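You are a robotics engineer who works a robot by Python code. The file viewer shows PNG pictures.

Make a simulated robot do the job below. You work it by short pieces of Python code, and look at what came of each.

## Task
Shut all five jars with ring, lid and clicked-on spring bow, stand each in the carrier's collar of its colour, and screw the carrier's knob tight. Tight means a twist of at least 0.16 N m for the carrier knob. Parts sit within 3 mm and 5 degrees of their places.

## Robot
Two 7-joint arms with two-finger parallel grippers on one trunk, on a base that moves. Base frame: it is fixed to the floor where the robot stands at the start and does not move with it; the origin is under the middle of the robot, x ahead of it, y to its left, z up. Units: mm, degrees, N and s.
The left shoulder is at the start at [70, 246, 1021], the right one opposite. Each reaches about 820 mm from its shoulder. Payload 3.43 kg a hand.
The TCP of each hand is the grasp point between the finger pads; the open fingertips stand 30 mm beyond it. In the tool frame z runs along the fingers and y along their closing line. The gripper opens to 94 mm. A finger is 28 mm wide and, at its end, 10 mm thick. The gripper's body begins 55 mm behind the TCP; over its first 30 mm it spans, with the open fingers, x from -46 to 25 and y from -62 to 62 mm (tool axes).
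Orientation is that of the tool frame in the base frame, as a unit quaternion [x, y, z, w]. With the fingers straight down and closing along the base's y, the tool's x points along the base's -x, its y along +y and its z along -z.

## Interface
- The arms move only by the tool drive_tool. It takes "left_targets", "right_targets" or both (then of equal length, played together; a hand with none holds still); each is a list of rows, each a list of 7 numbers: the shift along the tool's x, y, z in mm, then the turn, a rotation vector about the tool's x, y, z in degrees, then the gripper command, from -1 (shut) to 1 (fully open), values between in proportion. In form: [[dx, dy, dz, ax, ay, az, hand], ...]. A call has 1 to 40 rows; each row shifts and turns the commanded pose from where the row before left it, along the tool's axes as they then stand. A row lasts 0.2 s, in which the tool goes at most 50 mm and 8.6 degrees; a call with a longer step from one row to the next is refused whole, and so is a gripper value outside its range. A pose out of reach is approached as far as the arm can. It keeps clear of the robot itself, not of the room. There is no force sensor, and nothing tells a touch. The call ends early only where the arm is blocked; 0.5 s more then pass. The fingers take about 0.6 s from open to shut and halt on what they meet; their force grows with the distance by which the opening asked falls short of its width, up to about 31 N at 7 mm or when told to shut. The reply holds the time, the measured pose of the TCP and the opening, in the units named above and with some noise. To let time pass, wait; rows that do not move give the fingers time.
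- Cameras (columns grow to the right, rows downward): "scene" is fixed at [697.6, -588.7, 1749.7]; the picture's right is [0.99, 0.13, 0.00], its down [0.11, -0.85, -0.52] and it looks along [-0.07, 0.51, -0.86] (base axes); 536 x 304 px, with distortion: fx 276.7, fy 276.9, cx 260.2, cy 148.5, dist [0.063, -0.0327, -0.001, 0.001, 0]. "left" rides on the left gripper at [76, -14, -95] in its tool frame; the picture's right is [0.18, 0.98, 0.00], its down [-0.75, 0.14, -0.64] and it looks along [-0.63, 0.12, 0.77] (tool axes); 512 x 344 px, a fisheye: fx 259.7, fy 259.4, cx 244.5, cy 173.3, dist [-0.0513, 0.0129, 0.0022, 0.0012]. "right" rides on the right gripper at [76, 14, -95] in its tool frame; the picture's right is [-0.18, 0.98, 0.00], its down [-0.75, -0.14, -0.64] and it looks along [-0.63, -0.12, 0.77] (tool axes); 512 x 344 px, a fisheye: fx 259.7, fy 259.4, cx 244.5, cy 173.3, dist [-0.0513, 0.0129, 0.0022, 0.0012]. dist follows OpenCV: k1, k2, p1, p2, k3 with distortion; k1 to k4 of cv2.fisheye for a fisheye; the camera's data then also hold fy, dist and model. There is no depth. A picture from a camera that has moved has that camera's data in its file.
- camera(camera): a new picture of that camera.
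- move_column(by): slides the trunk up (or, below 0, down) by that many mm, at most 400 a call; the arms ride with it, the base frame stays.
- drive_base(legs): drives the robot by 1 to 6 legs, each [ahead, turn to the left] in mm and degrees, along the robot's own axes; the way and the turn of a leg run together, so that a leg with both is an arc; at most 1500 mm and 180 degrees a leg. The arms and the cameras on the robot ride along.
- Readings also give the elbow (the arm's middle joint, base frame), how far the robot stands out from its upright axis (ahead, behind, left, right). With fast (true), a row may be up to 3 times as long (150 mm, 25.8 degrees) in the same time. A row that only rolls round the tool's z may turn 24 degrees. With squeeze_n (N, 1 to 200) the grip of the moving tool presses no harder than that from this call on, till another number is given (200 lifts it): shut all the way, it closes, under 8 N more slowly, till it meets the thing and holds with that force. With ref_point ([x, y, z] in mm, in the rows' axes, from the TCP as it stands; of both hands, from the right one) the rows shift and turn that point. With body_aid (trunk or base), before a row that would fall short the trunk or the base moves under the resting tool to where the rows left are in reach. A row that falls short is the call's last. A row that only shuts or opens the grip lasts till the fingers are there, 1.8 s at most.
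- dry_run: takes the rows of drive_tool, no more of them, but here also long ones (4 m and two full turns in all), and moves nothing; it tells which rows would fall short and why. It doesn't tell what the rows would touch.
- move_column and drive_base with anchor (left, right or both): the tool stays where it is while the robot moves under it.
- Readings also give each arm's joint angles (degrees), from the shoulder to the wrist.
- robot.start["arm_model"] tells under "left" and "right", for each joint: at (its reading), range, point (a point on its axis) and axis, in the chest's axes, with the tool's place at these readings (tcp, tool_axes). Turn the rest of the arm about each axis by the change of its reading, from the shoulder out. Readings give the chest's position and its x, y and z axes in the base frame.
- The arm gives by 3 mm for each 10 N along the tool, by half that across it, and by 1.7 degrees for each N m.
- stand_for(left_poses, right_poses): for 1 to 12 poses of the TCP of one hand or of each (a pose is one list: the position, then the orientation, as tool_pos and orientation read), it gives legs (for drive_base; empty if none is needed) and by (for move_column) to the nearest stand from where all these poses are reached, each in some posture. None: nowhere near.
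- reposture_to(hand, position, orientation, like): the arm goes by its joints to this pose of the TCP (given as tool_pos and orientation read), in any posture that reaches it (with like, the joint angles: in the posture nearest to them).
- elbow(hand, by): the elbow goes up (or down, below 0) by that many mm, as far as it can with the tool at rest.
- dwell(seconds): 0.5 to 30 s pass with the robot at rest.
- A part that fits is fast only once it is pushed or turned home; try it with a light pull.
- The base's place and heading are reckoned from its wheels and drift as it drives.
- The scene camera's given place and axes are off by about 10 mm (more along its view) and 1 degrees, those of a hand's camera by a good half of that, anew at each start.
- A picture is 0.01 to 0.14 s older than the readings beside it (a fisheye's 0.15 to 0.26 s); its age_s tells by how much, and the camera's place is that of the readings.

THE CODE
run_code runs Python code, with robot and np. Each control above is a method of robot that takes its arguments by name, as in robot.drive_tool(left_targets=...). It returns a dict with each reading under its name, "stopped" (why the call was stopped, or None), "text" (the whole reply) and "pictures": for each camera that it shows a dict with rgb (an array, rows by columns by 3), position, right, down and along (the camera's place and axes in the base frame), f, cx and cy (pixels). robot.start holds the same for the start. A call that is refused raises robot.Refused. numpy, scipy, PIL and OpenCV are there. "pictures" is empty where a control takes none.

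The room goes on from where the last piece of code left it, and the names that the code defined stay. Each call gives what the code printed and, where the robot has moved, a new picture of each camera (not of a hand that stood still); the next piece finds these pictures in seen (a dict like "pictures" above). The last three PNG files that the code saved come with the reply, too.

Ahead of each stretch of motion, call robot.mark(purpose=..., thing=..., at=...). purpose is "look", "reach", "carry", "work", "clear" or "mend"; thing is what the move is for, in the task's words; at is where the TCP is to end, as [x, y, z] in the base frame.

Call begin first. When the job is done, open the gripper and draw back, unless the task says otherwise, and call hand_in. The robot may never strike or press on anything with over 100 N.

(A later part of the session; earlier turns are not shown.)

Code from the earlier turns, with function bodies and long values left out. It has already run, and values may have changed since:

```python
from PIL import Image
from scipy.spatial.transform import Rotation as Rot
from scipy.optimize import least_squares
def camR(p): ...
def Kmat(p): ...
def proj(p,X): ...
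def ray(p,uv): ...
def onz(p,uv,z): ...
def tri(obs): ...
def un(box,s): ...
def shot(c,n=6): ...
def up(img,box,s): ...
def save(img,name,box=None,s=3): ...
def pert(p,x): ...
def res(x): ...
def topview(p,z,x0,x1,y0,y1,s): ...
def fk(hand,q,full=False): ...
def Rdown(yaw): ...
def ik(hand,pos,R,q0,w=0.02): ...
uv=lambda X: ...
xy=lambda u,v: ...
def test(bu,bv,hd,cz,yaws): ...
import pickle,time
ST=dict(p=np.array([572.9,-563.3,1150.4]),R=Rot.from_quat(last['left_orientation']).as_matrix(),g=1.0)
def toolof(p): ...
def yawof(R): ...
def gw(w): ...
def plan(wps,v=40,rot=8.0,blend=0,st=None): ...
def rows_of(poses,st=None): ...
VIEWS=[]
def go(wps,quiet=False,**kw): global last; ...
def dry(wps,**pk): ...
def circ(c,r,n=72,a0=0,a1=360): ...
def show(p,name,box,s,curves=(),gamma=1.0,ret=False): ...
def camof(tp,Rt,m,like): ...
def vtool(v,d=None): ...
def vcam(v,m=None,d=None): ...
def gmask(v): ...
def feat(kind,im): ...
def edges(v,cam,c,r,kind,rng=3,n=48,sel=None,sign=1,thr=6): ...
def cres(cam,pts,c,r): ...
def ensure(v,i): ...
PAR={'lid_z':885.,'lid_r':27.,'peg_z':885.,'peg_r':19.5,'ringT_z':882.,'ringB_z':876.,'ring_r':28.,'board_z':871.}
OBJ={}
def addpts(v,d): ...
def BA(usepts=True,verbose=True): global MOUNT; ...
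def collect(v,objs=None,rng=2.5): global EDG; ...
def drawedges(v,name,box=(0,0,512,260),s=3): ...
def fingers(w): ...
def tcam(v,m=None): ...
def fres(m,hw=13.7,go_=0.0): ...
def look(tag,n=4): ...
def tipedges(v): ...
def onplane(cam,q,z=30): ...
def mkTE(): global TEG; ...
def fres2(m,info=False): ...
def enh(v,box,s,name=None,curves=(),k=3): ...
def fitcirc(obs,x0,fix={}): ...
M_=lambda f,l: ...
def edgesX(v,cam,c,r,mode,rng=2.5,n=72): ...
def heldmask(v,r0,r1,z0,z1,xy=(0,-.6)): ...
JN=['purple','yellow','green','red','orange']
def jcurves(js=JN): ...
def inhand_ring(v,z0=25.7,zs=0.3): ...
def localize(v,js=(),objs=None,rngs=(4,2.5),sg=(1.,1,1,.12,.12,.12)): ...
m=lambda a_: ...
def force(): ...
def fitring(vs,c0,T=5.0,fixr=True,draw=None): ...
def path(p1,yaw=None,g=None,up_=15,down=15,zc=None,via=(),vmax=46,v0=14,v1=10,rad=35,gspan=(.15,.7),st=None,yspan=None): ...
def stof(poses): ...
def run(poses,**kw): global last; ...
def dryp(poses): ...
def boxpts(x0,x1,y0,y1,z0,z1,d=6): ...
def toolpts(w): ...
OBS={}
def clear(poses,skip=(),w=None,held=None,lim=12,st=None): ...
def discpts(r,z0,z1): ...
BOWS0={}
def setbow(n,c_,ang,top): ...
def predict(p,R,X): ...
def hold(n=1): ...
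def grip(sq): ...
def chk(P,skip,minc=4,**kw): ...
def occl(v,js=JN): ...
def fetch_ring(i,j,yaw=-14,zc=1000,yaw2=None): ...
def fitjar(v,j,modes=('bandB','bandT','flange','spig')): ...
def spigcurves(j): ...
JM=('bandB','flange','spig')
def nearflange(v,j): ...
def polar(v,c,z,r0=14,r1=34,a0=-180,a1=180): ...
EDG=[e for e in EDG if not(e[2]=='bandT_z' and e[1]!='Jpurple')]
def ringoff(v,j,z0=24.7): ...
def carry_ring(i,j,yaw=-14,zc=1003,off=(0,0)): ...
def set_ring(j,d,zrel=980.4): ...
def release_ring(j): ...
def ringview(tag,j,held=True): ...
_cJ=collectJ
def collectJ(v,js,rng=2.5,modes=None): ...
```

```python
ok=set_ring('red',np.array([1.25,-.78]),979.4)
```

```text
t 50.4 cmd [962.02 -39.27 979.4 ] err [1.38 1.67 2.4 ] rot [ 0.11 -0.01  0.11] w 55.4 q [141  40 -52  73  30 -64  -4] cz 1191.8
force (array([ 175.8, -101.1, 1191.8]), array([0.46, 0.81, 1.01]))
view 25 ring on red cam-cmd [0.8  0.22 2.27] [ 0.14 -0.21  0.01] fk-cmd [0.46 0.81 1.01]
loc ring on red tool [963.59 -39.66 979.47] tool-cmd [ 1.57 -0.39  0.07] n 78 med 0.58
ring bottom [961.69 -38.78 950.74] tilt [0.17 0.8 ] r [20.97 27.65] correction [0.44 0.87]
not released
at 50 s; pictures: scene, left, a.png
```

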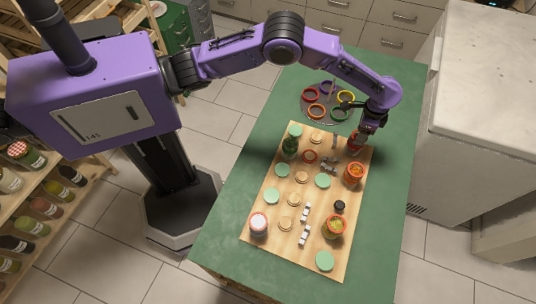

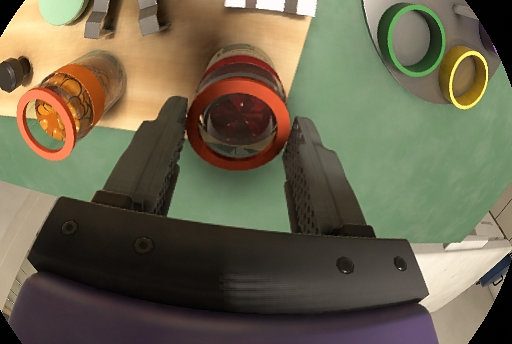

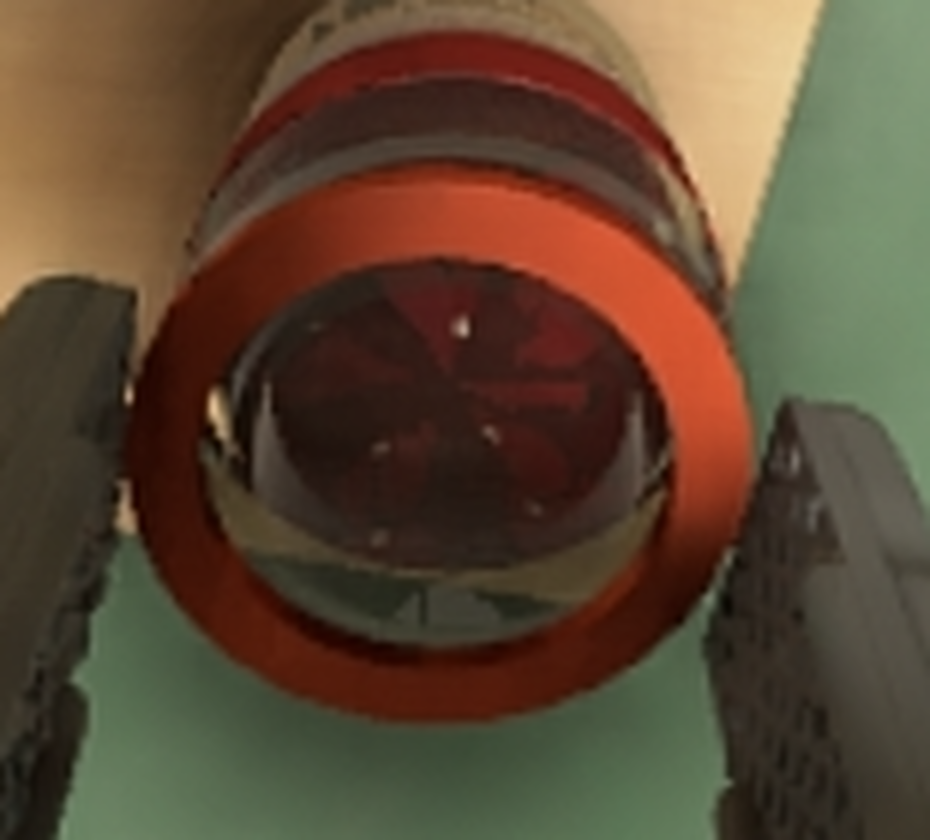

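```python
release_ring('red')
x=fitring([VIEWS[-1]],[*OBJ['Jred'],953.3])[0]
print('orange ring from the side',fitring(VIEWS[24:27],[*OBJ['Jorange'],953.5],fixr=False))
assert np.abs(x[3:5]).max()<2
fetch_ring(2,'green')
fitjar(VIEWS[-1],'green',('flange','spig'))
d=carry_ring(2,'green',off=(1.0,0))
```

```text
t 51.4 cmd [962.02 -39.27 979.4 ] err [1.68 1.57 2.2 ] rot [ 0.11 -0.01  0.11] w 67.3 q [141  40 -52  73  30 -64  -4] cz 1191.8
view 26 ringed red cam-cmd [1.17 0.21 2.05] [ 0.13 -0.19  0.  ] fk-cmd [1.24 0.56 0.81]
loc ringed red tool [964.32 -39.89 979.17] tool-cmd [ 2.3  -0.62 -0.23] n 77 med 0.66
seat (array([963.21, -39.12, 951.15,  -0.53,  -1.27,  20.84,  28.15]), 0.15, 78) ring-jar [ 1.52 -1.32]
orange ring from the side (array([ 948.8 , -180.14,  943.96,   -0.44,   -0.16,   22.67,   30.03]), 0.14, 233)
rows 9 clear {('red', 'finger'): (3.7, [959.0, -40.0, 987.0])} every row is in reach
t 53.8 cmd [806.18 -93.06 899.2 ] yaw -14.0 err [2.02 0.86 1.6 ] [ 0.11 -0.01  0.11] w 67.3 q [145  28 -46 113  28 -30 -15] chest [176.1, -101.1, 1191.3] fk [0.83 0.68 0.57]
t 54.8 cmd [806.18 -93.06 899.2 ] yaw -14.0 err [2.02 0.76 1.6 ] [ 0.11 -0.01  0.11] w 55.3 q [145  28 -46 113  28 -30 -15] chest [175.8, -101.1, 1191.3] fk [0.56 0.85 0.77]
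view 27 ring2 gripped cam-cmd [ 1.13 -0.37  0.98] [ 0.16 -0.14  0.07] fk-cmd [0.56 0.85 0.77]
loc ring2 gripped tool [808.2  -93.41 899.69] tool-cmd [ 2.02 -0.35  0.49] n 48 med 0.15
in hand (array([ 1.19,  0.6 , 25.73,  0.8 ,  0.06, 21.71, 27.91]), 0.26406795146956324, 80)
Traceback (most recent call last):
  File "code45", line 7, in <module>
    fitjar(VIEWS[-1],'green',('flange','spig'))
    ~~~~~~^^^^^^^^^^^^^^^^^^^^^^^^^^^^^^^^^^^^^
  File "code36", line 35, in fitjar
    g=least_squares(lambda x:np.concatenate([cres(cam,e[4],np.r_[x,PAR[e[2]]],PAR[e[3]])*(.5 if e[2]=='bandT_z' else 1) for e in E]),OBJ['J'+j],loss='cauchy',f_scale=.5);OBJ['J'+j]=g.x
  File "code36", line 35, in <lambda>
    g=least_squares(lambda x:np.concatenate([cres(cam,e[4],np.r_[x,PAR[e[2]]],PAR[e[3]])*(.5 if e[2]=='bandT_z' else 1) for e in E]),OBJ['J'+j],loss='cauchy',f_scale=.5);OBJ['J'+j]=g.x
                             ~~~~~~~~~~~~~~^^^^^^^^^^^^^^^^^^^^^^^^^^^^^^^^^^^^^^^^^^^^^^^^^^^^^^^^^^^^^^^^^^^^^^^^^^^^^^^^^^^^^^^^^
ValueError: need at least one array to concatenate
at 55 s; pictures: scene, left, a.png
```

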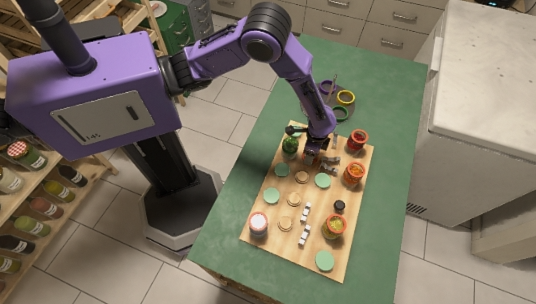

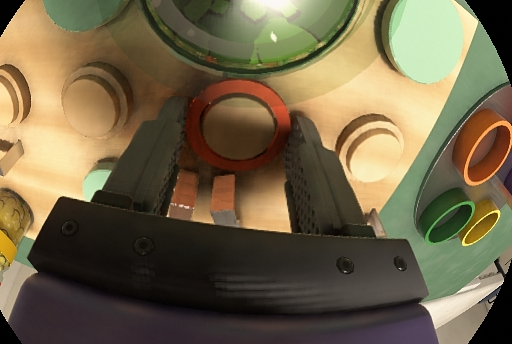

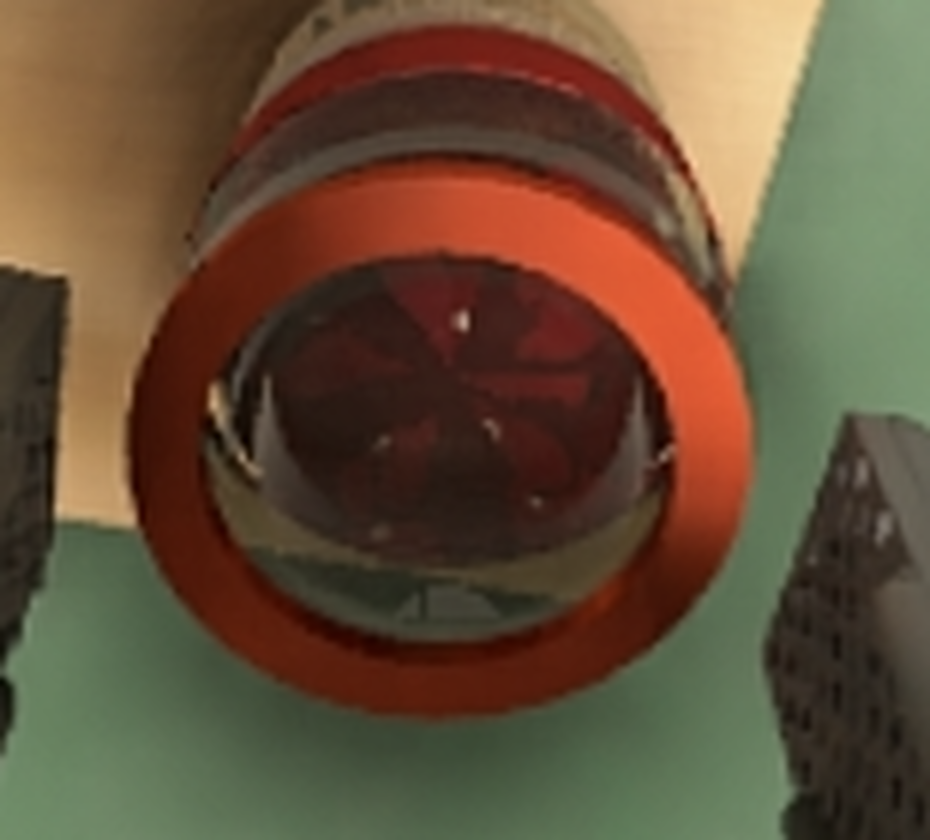

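```python
d=carry_ring(2,'green',off=(1.0,0))
```

```text
rows 7 clear {('b4', 'held'): (11.6, [806.0, -93.0, 917.0])} every row is in reach
t 57.0 cmd [731.92 -84.75 987.5 ] yaw -14.0 err [ 1.08 -0.35  2.6 ] [ 0.11 -0.01  0.11] w 54.9 q [161  10 -53 132  27 -35 -13] chest [175.5, -101.1, 1191.3] fk [0.55 0.05 1.19]
view 28 ring over green cam-cmd [ 0.27 -0.25  1.16] [ 0.2  -0.13  0.04] fk-cmd [0.55 0.05 1.19]
loc ring over green tool [734.72 -85.55 988.51] tool-cmd [ 2.8  -0.79  1.01] n 269 med 0.3
jar green [731.64 -83.78] [('bandB_z', 25, np.float64(0.03)), ('spig_z', 24, np.float64(0.02))]
ring bottom [732.88 -84.53 959.81] tilt [0.82 0.84] r [21.19 27.62] correction [-0.8   0.65]
at 57 s; pictures: scene, left, b.png
```

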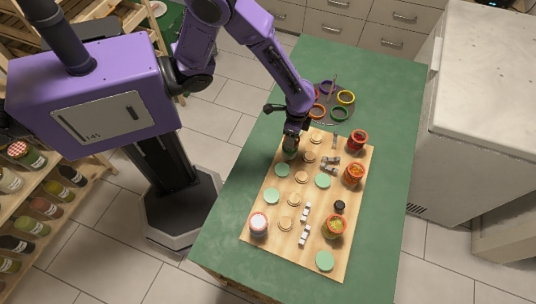

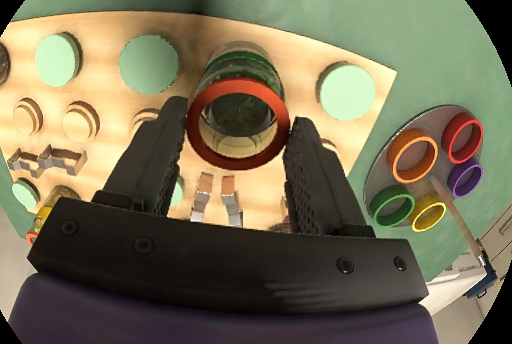

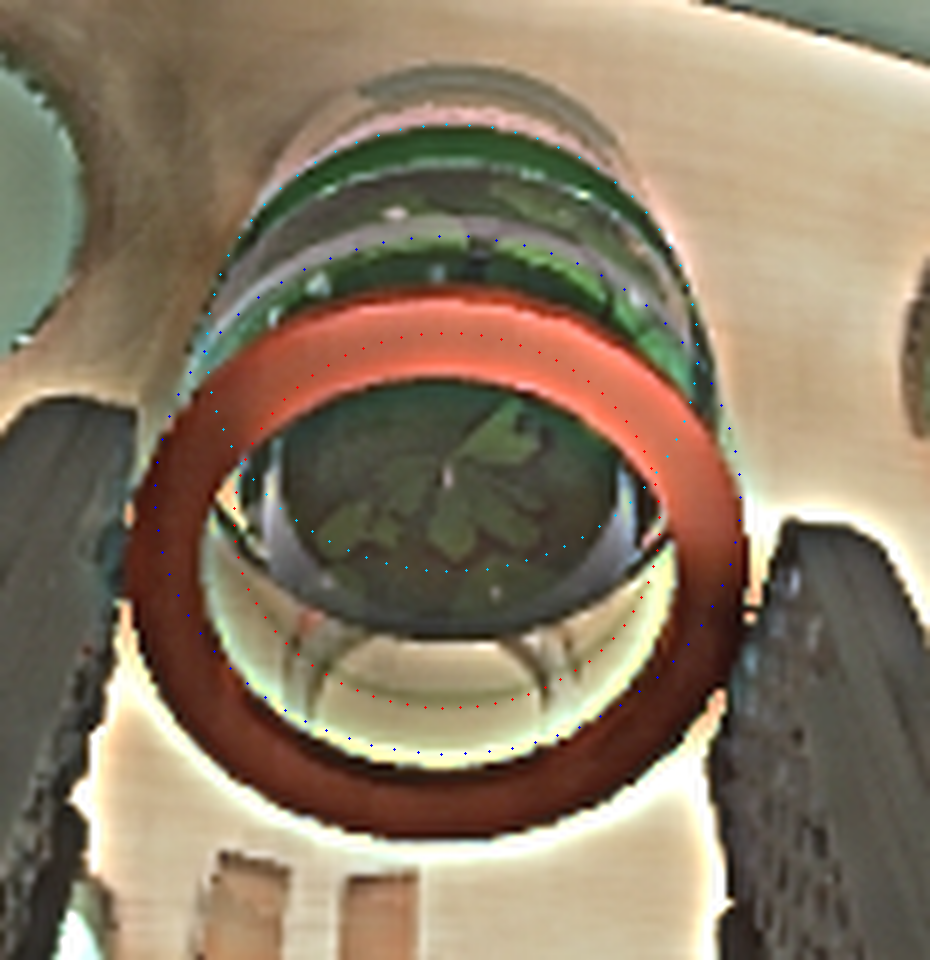

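```python
def set_ring(j,d,zrel=980.4):
    f0=force()[1][2];q=np.r_[ST['p'][:2]+d,zrel];q1=np.r_[q[:2],zrel+5.1]
    go([(q1,None,None),(q1-[0,0,.7],None,None),(q,None,None,2.5),(q,None,None),(q,None,None)]);print('force',force())
    v=ringview('ring on '+j,j);d=ringoff(v,j)
    if np.linalg.norm(d)>1.1 or force()[1][2]-f0>0.9:print('not released');save(v['rgb'],'a.png',(165,50,320,190),6);return False
    return release_ring(j)
set_ring('green',np.array([-1.0,.65]),979.6)
```

```text
t 58.3 cmd [730.92 -84.1  979.6 ] err [ 2.48 -1.    1.  ] rot [ 0.11 -0.01  0.11] w 54.9 q [161  11 -53 132  27 -34 -14] cz 1191.3
force (array([ 175.8, -101.1, 1191.3]), array([1.1 , 0.35, 0.72]))
view 29 ring on green cam-cmd [ 0.61 -1.68  1.59] [ 0.14 -0.15  0.12] fk-cmd [1.1  0.35 0.72]
loc ring on green tool [733.66 -84.83 981.76] tool-cmd [ 2.74 -0.73  2.16] n 290 med 0.29
ring bottom [731.77 -83.84 953.06] tilt [0.55 0.83] r [21.15 27.59] correction [ 0.31 -0.05]
t 59.3 cmd [730.92 -84.1  979.6 ] err [ 2.38 -1.    0.9 ] rot [ 0.11 -0.01  0.11] w 67.1 q [161  11 -53 132  27 -33 -14] cz 1191.3
view 30 ringed green cam-cmd [ 0.51 -1.78  1.49] [ 0.15 -0.15  0.11] fk-cmd [ 1.18 -0.25  0.68]
loc ringed green tool [733.88 -84.89 980.21] tool-cmd [ 2.96 -0.79  0.61] n 254 med 0.27
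seat (array([733.08, -83.88, 951.75,  -0.74,  -0.28,  21.11,  28.15]), 0.18, 77) ring-jar [ 1.44 -0.1 ]
at 59 s; pictures: scene, left, a.png
```

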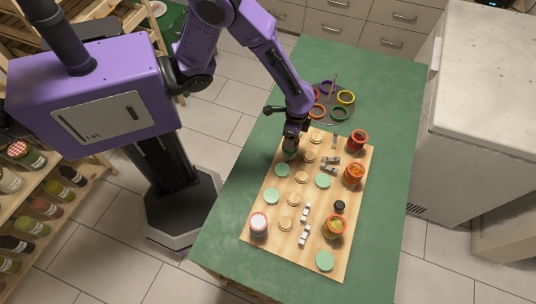

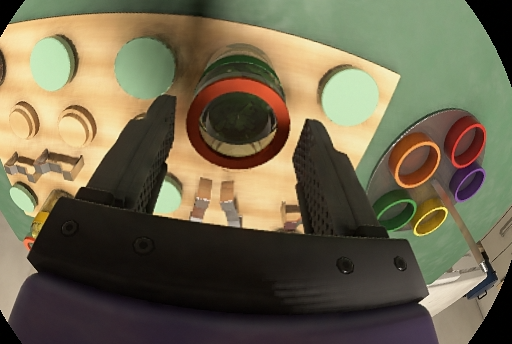

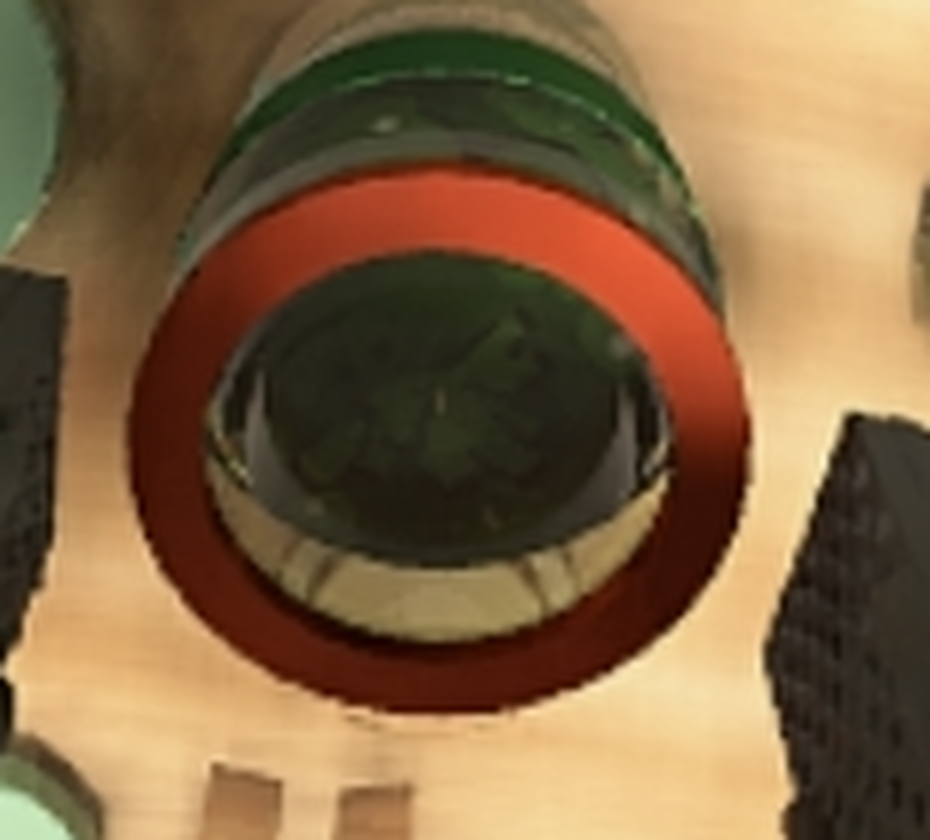

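```python
def cropat(v,X,half,size=460,curves=(),k=None,gamma=1.):
    cam=vcam(v);q=proj(cam,X)[0];d=np.linalg.norm(np.array(X)-cam['position']);h=int(half/d*262)
    box=[int(q[0])-h,int(q[1])-h,int(q[0])+h,int(q[1])+h]
    if box[2]<8 or box[3]<8 or box[0]>504 or box[1]>336:return np.zeros((size,size,3),np.uint8)
    s=max(1,size//(2*h));im=enh(v,box,s,None,curves,k) if k else show(cam,None,box,s,curves,gamma,True)
    o=np.zeros((size,size,3),np.uint8);im=im[:size,:size];o[:im.shape[0],:im.shape[1]]=im;return o
def lidc(n):return [circ([*OBJ[n],z],27.7,40) for z in(876.5,867.5)]+[circ([*OBJ[n],859],27.7,40)]
ims=[cropat(VIEWS[i],[*OBJ[n],870],42,500,lidc(n),gamma=.75) for i,n in((4,'lidB'),(12,'lidD'),(12,'lidB'),(19,'lidD'),(27,'lidC'),(27,'lidD'))]
Image.fromarray(np.vstack([np.hstack(ims[:3]),np.hstack(ims[3:])])).save('a.png')
save(VIEWS[12]['rgb'],'b.png',(0,0,512,280),3);save(VIEWS[19]['rgb'],'c.png',(0,0,512,280),3)
```

```text
at 59 s; pictures: a.png, b.png, c.png
```

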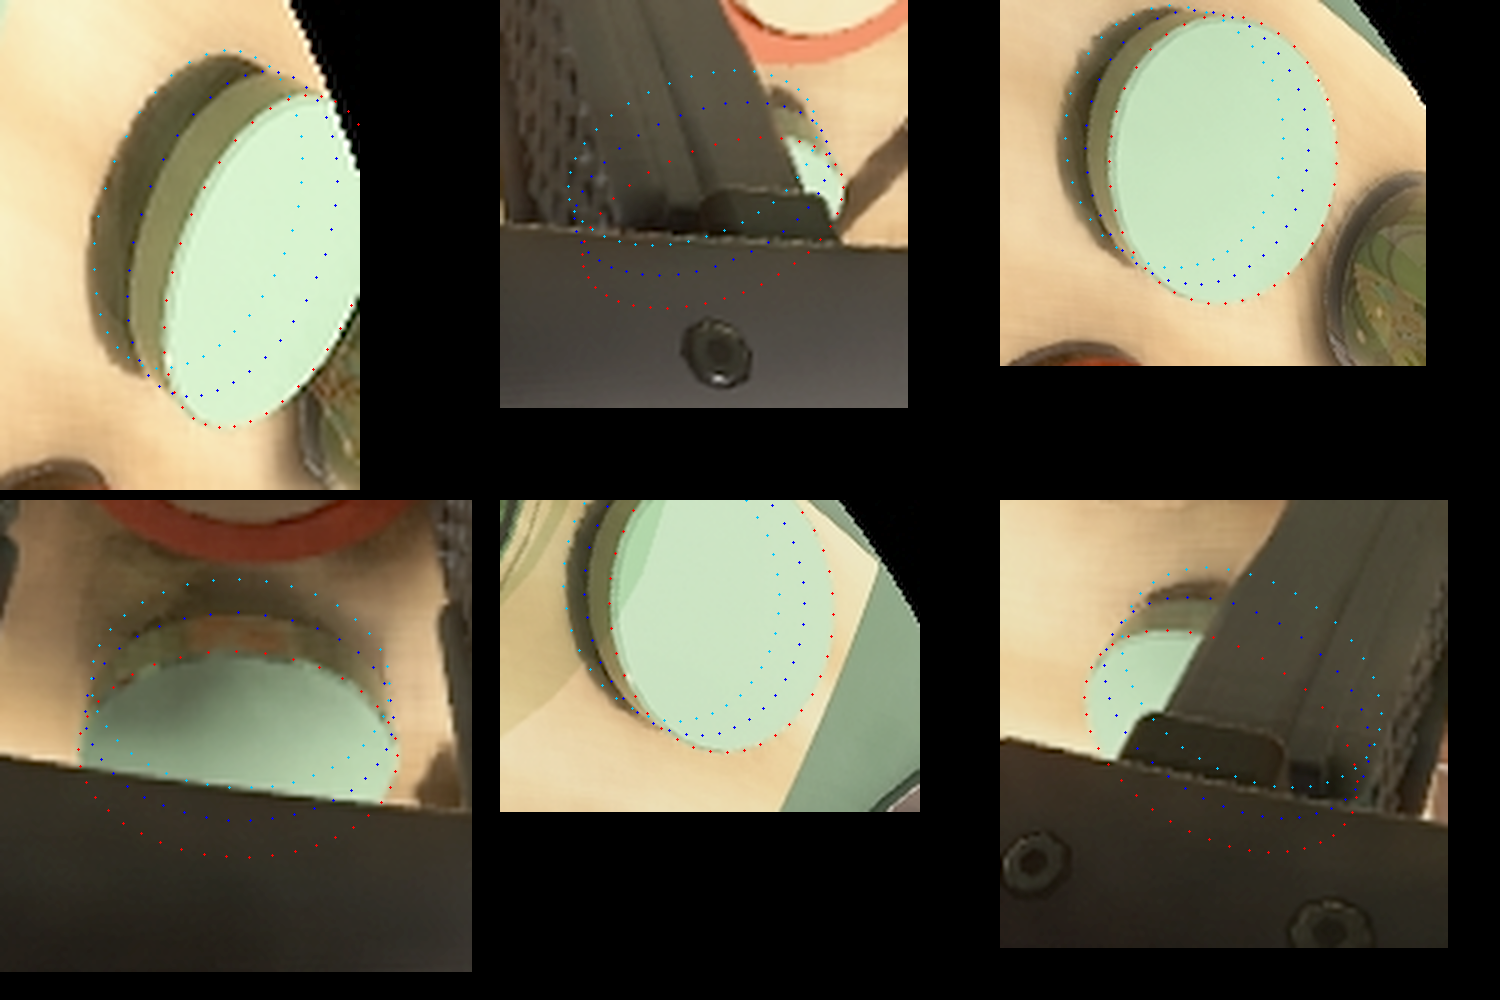

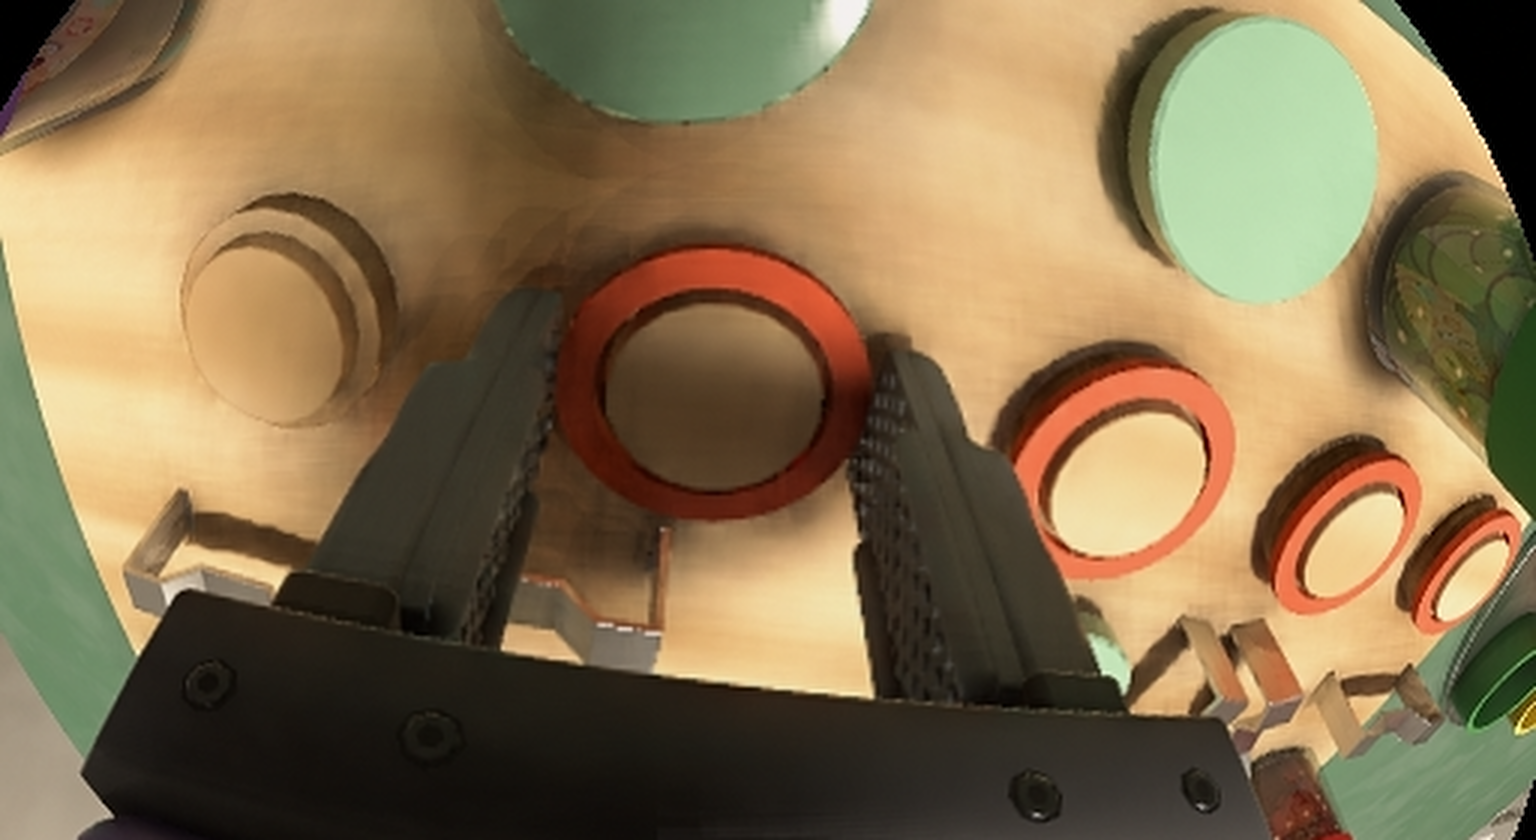

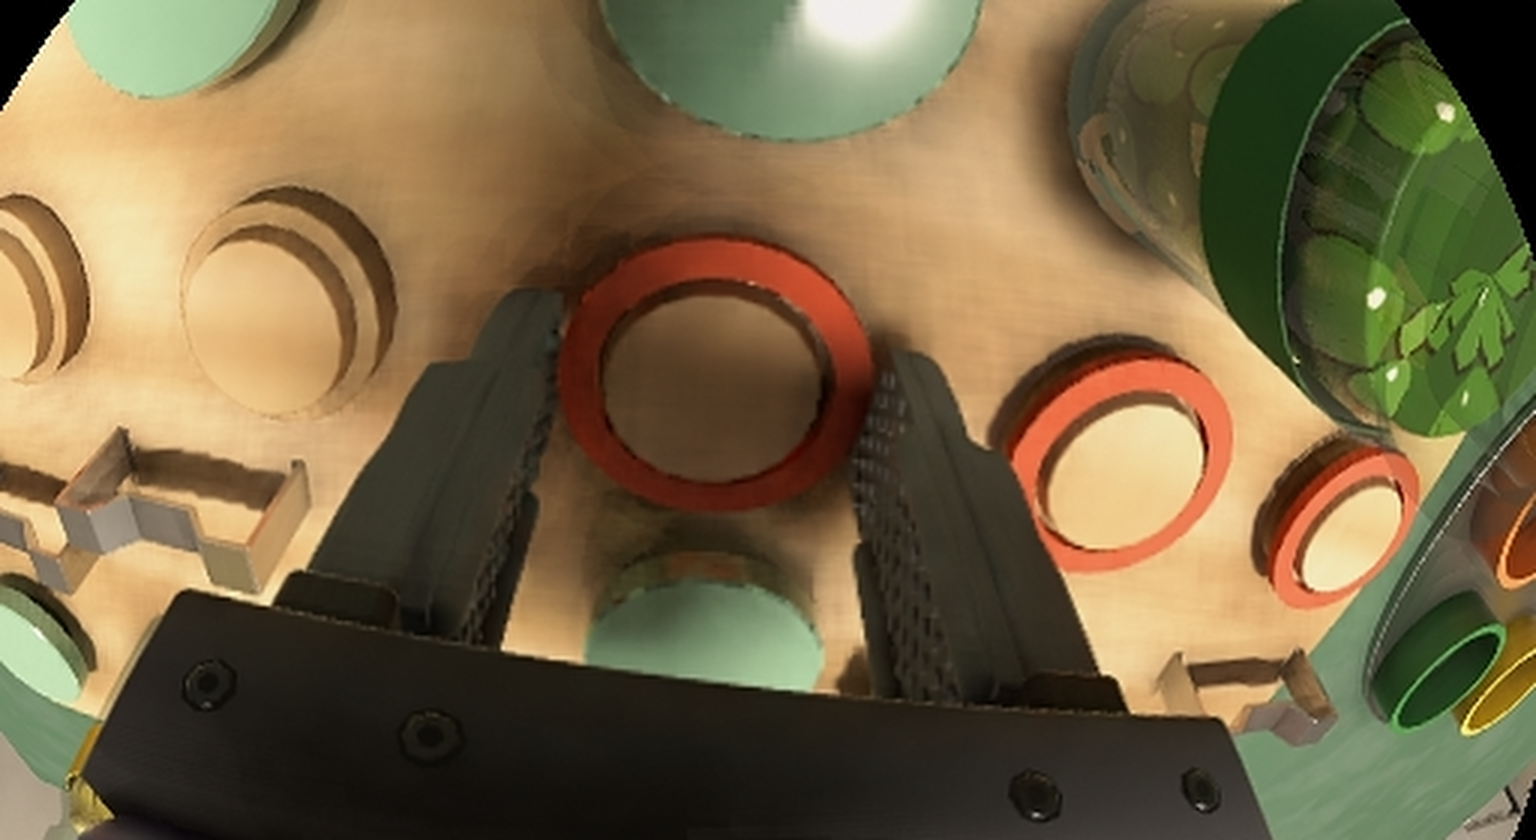

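```python
for v in VIEWS[19:]:
    v['skip']=v.get('skip',set());collect(v);collectJ(v,JN,2.5,('bandB',))
# keep bands only where they are not hidden by a nearer jar and the fit is sane
def prune(th=.8):
    global EDG
    n0=len(EDG);EDG=[e for e in EDG if np.median(np.abs(cres(vcam(e[0]),e[4],np.r_[OBJ[e[1]],PAR[e[2]]],PAR[e[3]])))<th];print('pruned',n0-len(EDG),'of',n0)
prune(1.5)
for i,j in((20,'orange'),(24,'red'),(28,'green'),(13,'yellow'),(20,'red'),(22,'red')):collectJ(VIEWS[i],[j],2.5,JM)
t0=time.time();BA(False,verbose=0);prune(.7);BA(False,verbose=1);print(time.time()-t0)
for v in VIEWS[1:]:print(v['tag'],vtool(v)[0]-v['cmd'][0],np.degrees(Rot.from_matrix(vtool(v)[1]@v['cmd'][1].T).as_rotvec()))
ims=[cropat(VIEWS[i],[*BOWS0[n][0][:2],880],48,520,gamma=.8) for i,n in((2,'b1'),(8,'b2'),(19,'b2'),(22,'b5'),(24,'b5'),(19,'b5'))]
Image.fromarray(np.vstack([np.hstack(ims[:3]),np.hstack(ims[3:])])).save('a.png')
```

```text
pruned 2 of 368
pruned 9 of 374
cost 1679.1 n 10277 mount [-7.87  6.06  2.35 -0.02  0.5  -0.33] sd [0.5  0.8  0.71 0.02 0.03 0.03]
{'lid_z': (876.36, 0.73), 'lid_r': (27.69, 0.02), 'peg_z': (874.98, 0.73), 'peg_r': (18.73, 0.02), 'ringT_z': (873.41, 0.73), 'ringB_z': (869.36, 0.73), 'ring_r': (27.81, 0.05), 'board_z': (858.62, 1.27), 'bandB_z': (907.11, 0.73), 'bandT_z': (924.6, 0.77), 'band_r': (29.28, 0.05), 'flange_z': (949.25, 0.73), 'flange_r': (27.89, 0.11), 'spig_z': (952.57, 0.75), 'spig_r': (19.92, 0.13)}
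{'lidA': [683.7, -260.7], 'lidB': [711.4, -160.2], 'lidC': [747.4, 12.6], 'lidE': [860.6, -441.5], 'lidD': [853.6, -183.2], 'peg1': [829.0, -6.2], 'ring1': [829.1, -6.1], 'peg2': [806.2, -91.3], 'ring2': [806.3, -91.2], 'peg3': [783.5, -176.2], 'ring3': [783.5, -176.3], 'peg4': [760.7, -261.0], 'ring4': [760.7, -261.3], 'peg5': [738.0, -346.0], 'ring5': [738.0, -346.0], 'cNW': [726.2, 73.4], 'cSW': [598.2, -408.9], 'cSE': [914.7, -494.0], 'cNE': [1044.0, -12.1], 'Jpurple': [654.7, -372.8], 'Jyellow': [878.8, -350.9], 'Jgreen': [731.0, -82.9], 'Jred': [961.4, -36.5], 'Jorange': [944.6, -168.4]}
71.03309035301208
in1 [ 1.26 -1.33  0.27] [ 0.32  0.14 -0.46]
in2 [-2.44 -1.7   0.27] [ 0.21 -0.06  0.16]
ring5 low [-0.51  0.07 -0.52] [0.22 0.04 0.06]
ring5 gripped [-0.16 -0.13 -0.32] [0.15 0.06 0.06]
ring over purple [0.96 1.04 1.15] [ 0.13 -0.03  0.02]
ring on purple [0.19 0.53 1.96] [ 0.09 -0.12  0.1 ]
purple ringed [ 0.07 -0.18 -0.54] [ 0.02 -0.17  0.04]
to ring4 [-0.04 -0.13 -0.48] [ 0.05 -0.07 -0.01]
regrip purple [0.17 0.35 0.01] [ 0.15 -0.2   0.08]
reseat purple [-0.46  0.01  1.38] [ 0.19 -0.14  0.08]
released purple [0.77 0.21 0.02] [ 0.08 -0.09  0.07]
ring4 gripped [ 0.53  0.19 -0.78] [ 0.08 -0.1   0.08]
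ring over yellow [0.54 0.47 0.54] [ 0.19 -0.07  0.07]
ring near yellow [ 0.34  0.14 -0.04] [ 0.17 -0.09  0.13]
ring on yellow [ 0.21 -0.02  1.45] [ 0.07 -0.15  0.11]
ringed yellow [ 0.32 -0.27 -0.22] [ 0.15 -0.17  0.11]
nudged yellow [-0.9  -0.11 -0.12] [ 0.17 -0.12  0.09]
ringed yellow [ 0.35 -0.32 -0.38] [ 0.15 -0.16  0.07]
ring3 gripped [0.99 0.22 0.19] [ 0.17 -0.16  0.13]
ring over orange [ 0.52 -0.15  1.52] [ 0.21 -0.24  0.04]
ring on orange [ 0.27 -0.27  0.44] [ 0.08 -0.11  0.03]
ringed orange [0.18 0.02 0.25] [ 0.18 -0.13  0.04]
ring1 gripped [0.45 0.28 1.  ] [ 0.2  -0.12  0.04]
ring over red [0.96 1.1  1.69] [ 0.11 -0.12  0.11]
ring on red [0.56 0.5  1.77] [ 0.15 -0.12  0.07]
ringed red [1.26 0.29 1.6 ] [ 0.15 -0.12  0.06]
ring2 gripped [1.2  0.08 1.01] [ 0.16 -0.05  0.07]
ring over green [ 1.46 -0.46  1.48] [ 0.23 -0.12  0.1 ]
ring on green [ 1.56 -0.42  2.44] [ 0.19 -0.09  0.13]
ringed green [ 1.67 -0.54  1.09] [ 0.22 -0.1   0.1 ]
at 59 s; pictures: a.png
```

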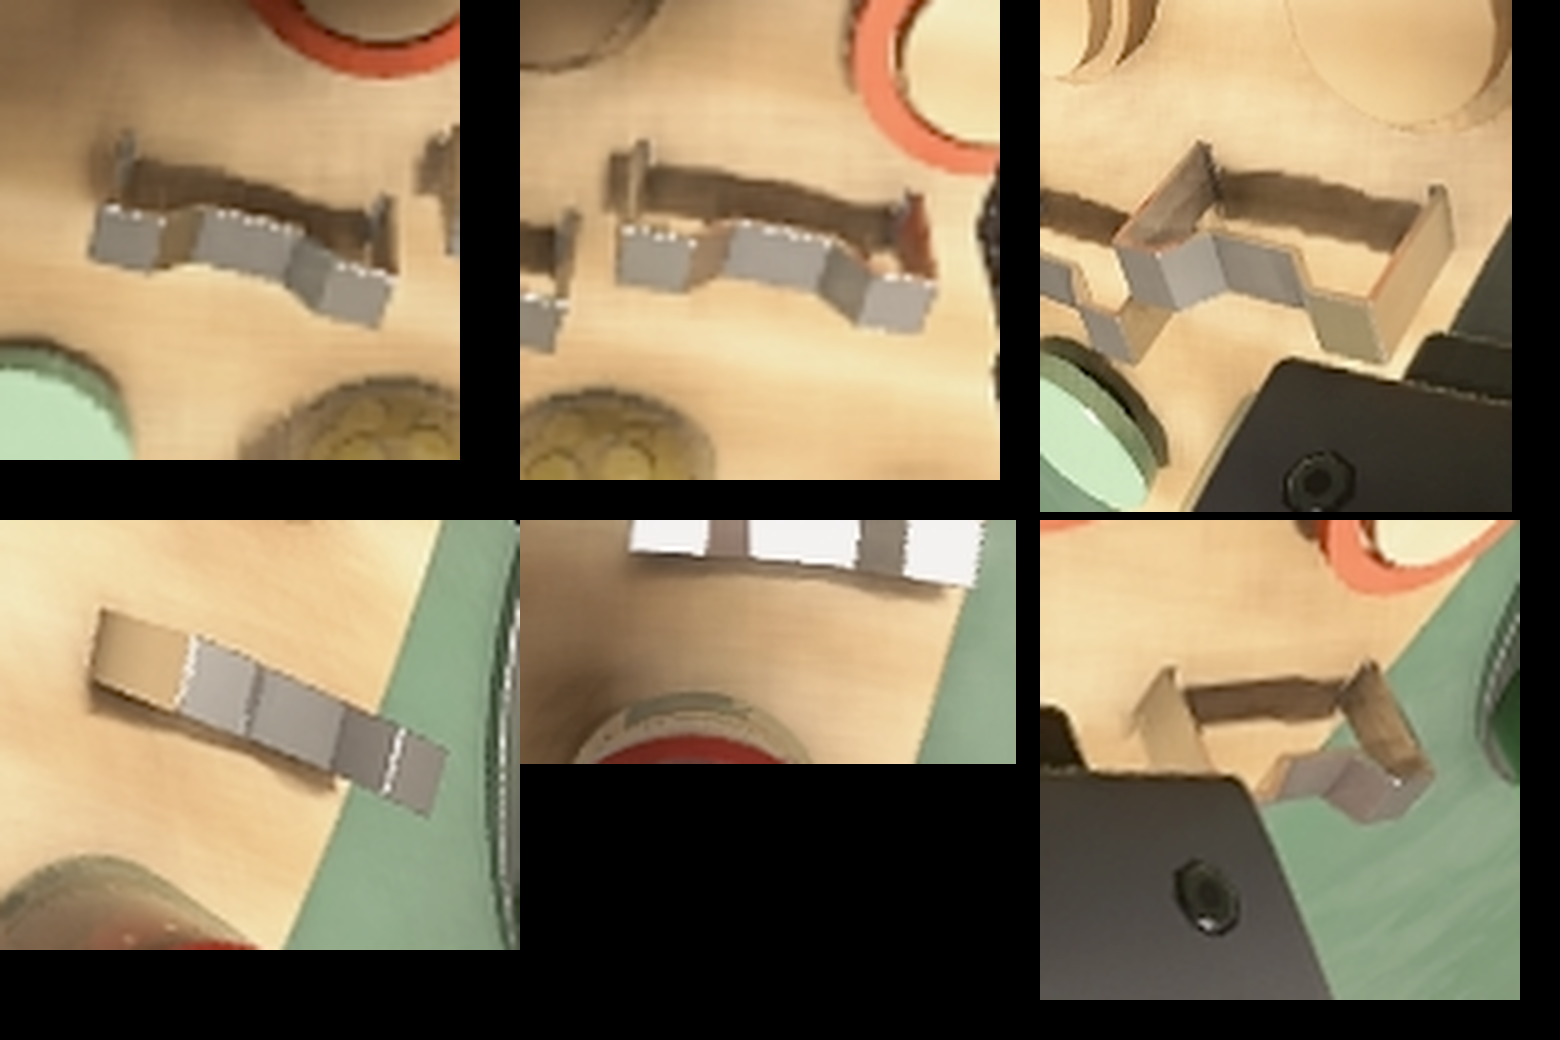

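```python
def cropmap(v,X,half,size,ox=0,oy=0):
    cam=vcam(v);q=proj(cam,X)[0];d=np.linalg.norm(np.array(X)-cam['position']);h=int(half/d*262)
    box=[max(0,int(q[0])-h),max(0,int(q[1])-h)];s=max(1,size//(2*h));f_=un(box,s);return lambda u,v_:f_(u-ox,v_-oy)
BP=dict(L=31.,W=7.,H=893.,Hd=885.,a=10.,b=18.,Lf=30.)
def bowpt(c,ang,k,side,P=None):
    P=P or BP;s,z={'o':(P['L'],P['H']),'b':(P['b'],P['H']),'a':(P['a'],P['Hd']),'f':(P['Lf'],PAR['board_z'])}[k[1]]
    s*=1 if k[0]=='+' else -1;e=np.array([np.cos(np.radians(ang)),np.sin(np.radians(ang))]);n=np.array([-e[1],e[0]])
    return np.r_[c[:2]+s*e+side*P['W']*n,z]
BO=[] # bow, view, key, side, pixel ; direction ~75 deg: side +1 is the robot's side
def addb(n,i,m,d):
    for k,(q1,q2) in d.items():
        if q1:BO.append((n,VIEWS[i],k,1,m(*q1)))
        if q2:BO.append((n,VIEWS[i],k,-1,m(*q2)))
X_=lambda n:[*BOWS0[n][0][:2],880]
addb('b2',19,cropmap(VIEWS[19],X_('b2'),48,520,1040,0),{'-o':((1117,243),None),'+o':((1372,305),(1385,362)),'+b':((1305,292),(1320,345)),'+a':((1293,252),(1305,305)),'-a':((1212,232),(1227,288)),'-b':((1160,255),(1177,310)),'-f':((1205,143),None),'+f':((1440,187),None)})
addb('b2',8,cropmap(VIEWS[8],X_('b2'),48,520,520,0),{'-o':((620,228),(616,283)),'-b':((697,235),(688,291)),'-a':((735,224),(725,278)),'+a':((832,236),(820,289)),'+b':((872,275),(860,329)),'+o':((937,283),(925,334)),'-f':((643,142),None),'+f':((913,190),None)})
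addb('b1',2,cropmap(VIEWS[2],X_('b1'),48,520,0,0),{'-o':((98,206),(89,259)),'-b':((165,217),(156,270)),'-a':((203,211),(192,261)),'+a':((298,230),(285,281)),'+b':((332,264),(317,313)),'+o':((396,277),(381,327)),'-f':((127,130),None),'+f':((385,195),None)})
addb('b5',22,cropmap(VIEWS[22],X_('b5'),48,520,0,520),{'-o':((194,636),(178,706)),'-b':((260,663),(245,737)),'+a':((348,706),(333,772)),'+b':((404,729),(384,797)),'+o':((449,751),(429,819)),'-f':((103,609),(89,678))})
BOW={n:np.array([*BOWS0[n][0][:2],BOWS0[n][1]+(180 if n in('b1','b2','b5') else 0)]) for n in BOWS0}
def fitbows(shape=True):
    ns=sorted({o[0] for o in BO});ks=list(BP)
    def fr(x):
        P=dict(zip(ks,x[:7])) if shape else BP
        return np.concatenate([proj(vcam(v),bowpt(x[7+3*ns.index(n):][:2],x[9+3*ns.index(n)],k,sd,P))[0]-q for n,v,k,sd,q in BO])
    g=least_squares(fr,np.r_[[BP[k] for k in ks],np.concatenate([BOW[n] for n in ns])],loss='soft_l1',f_scale=.5)
    if shape:BP.update(dict(zip(ks,map(float,g.x[:7]))))
    for i,n in enumerate(ns):BOW[n]=g.x[7+3*i:10+3*i]
    print({k:round(x,2) for k,x in BP.items()},BOW,np.median(np.abs(g.fun)))
fitbows()
def bowcurves(b_,dz=0):
    out=[]
    for sd in(1,-1):
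        K=np.array([bowpt(b_,b_[2],k,sd) for k in('-f','-o','-b','-a','+a','+b','+o','+f')])+[0,0,dz]
        out.append(np.vstack([np.linspace(K[i],K[i+1],6) for i in range(7)]))
    return out
ims=[cropat(VIEWS[i],[*BOW['b3'][:2]/2+BOW['b4'][:2]/2,880],62,760,bowcurves(BOW['b3'])+bowcurves(BOW['b4']),gamma=.8) for i in(13,29,8,16)]
Image.fromarray(np.vstack([np.hstack(ims[:2]),np.hstack(ims[2:])])).save('a.png')
```

```text
{'L': 30.9, 'W': 6.39, 'H': 890.93, 'Hd': 883.06, 'a': 9.88, 'b': 17.29, 'Lf': 29.57} {'b1': array([ 797.91, -377.8 ,   70.18]), 'b2': array([ 799.14, -305.1 ,   74.46]), 'b3': array([ 873.19, -140.  ,  -24.24]), 'b4': array([ 879.18, -104.  ,    6.88]), 'b5': array([896.39, -11.73,  81.73])} 0.3276056580500608
at 59 s; pictures: a.png
```

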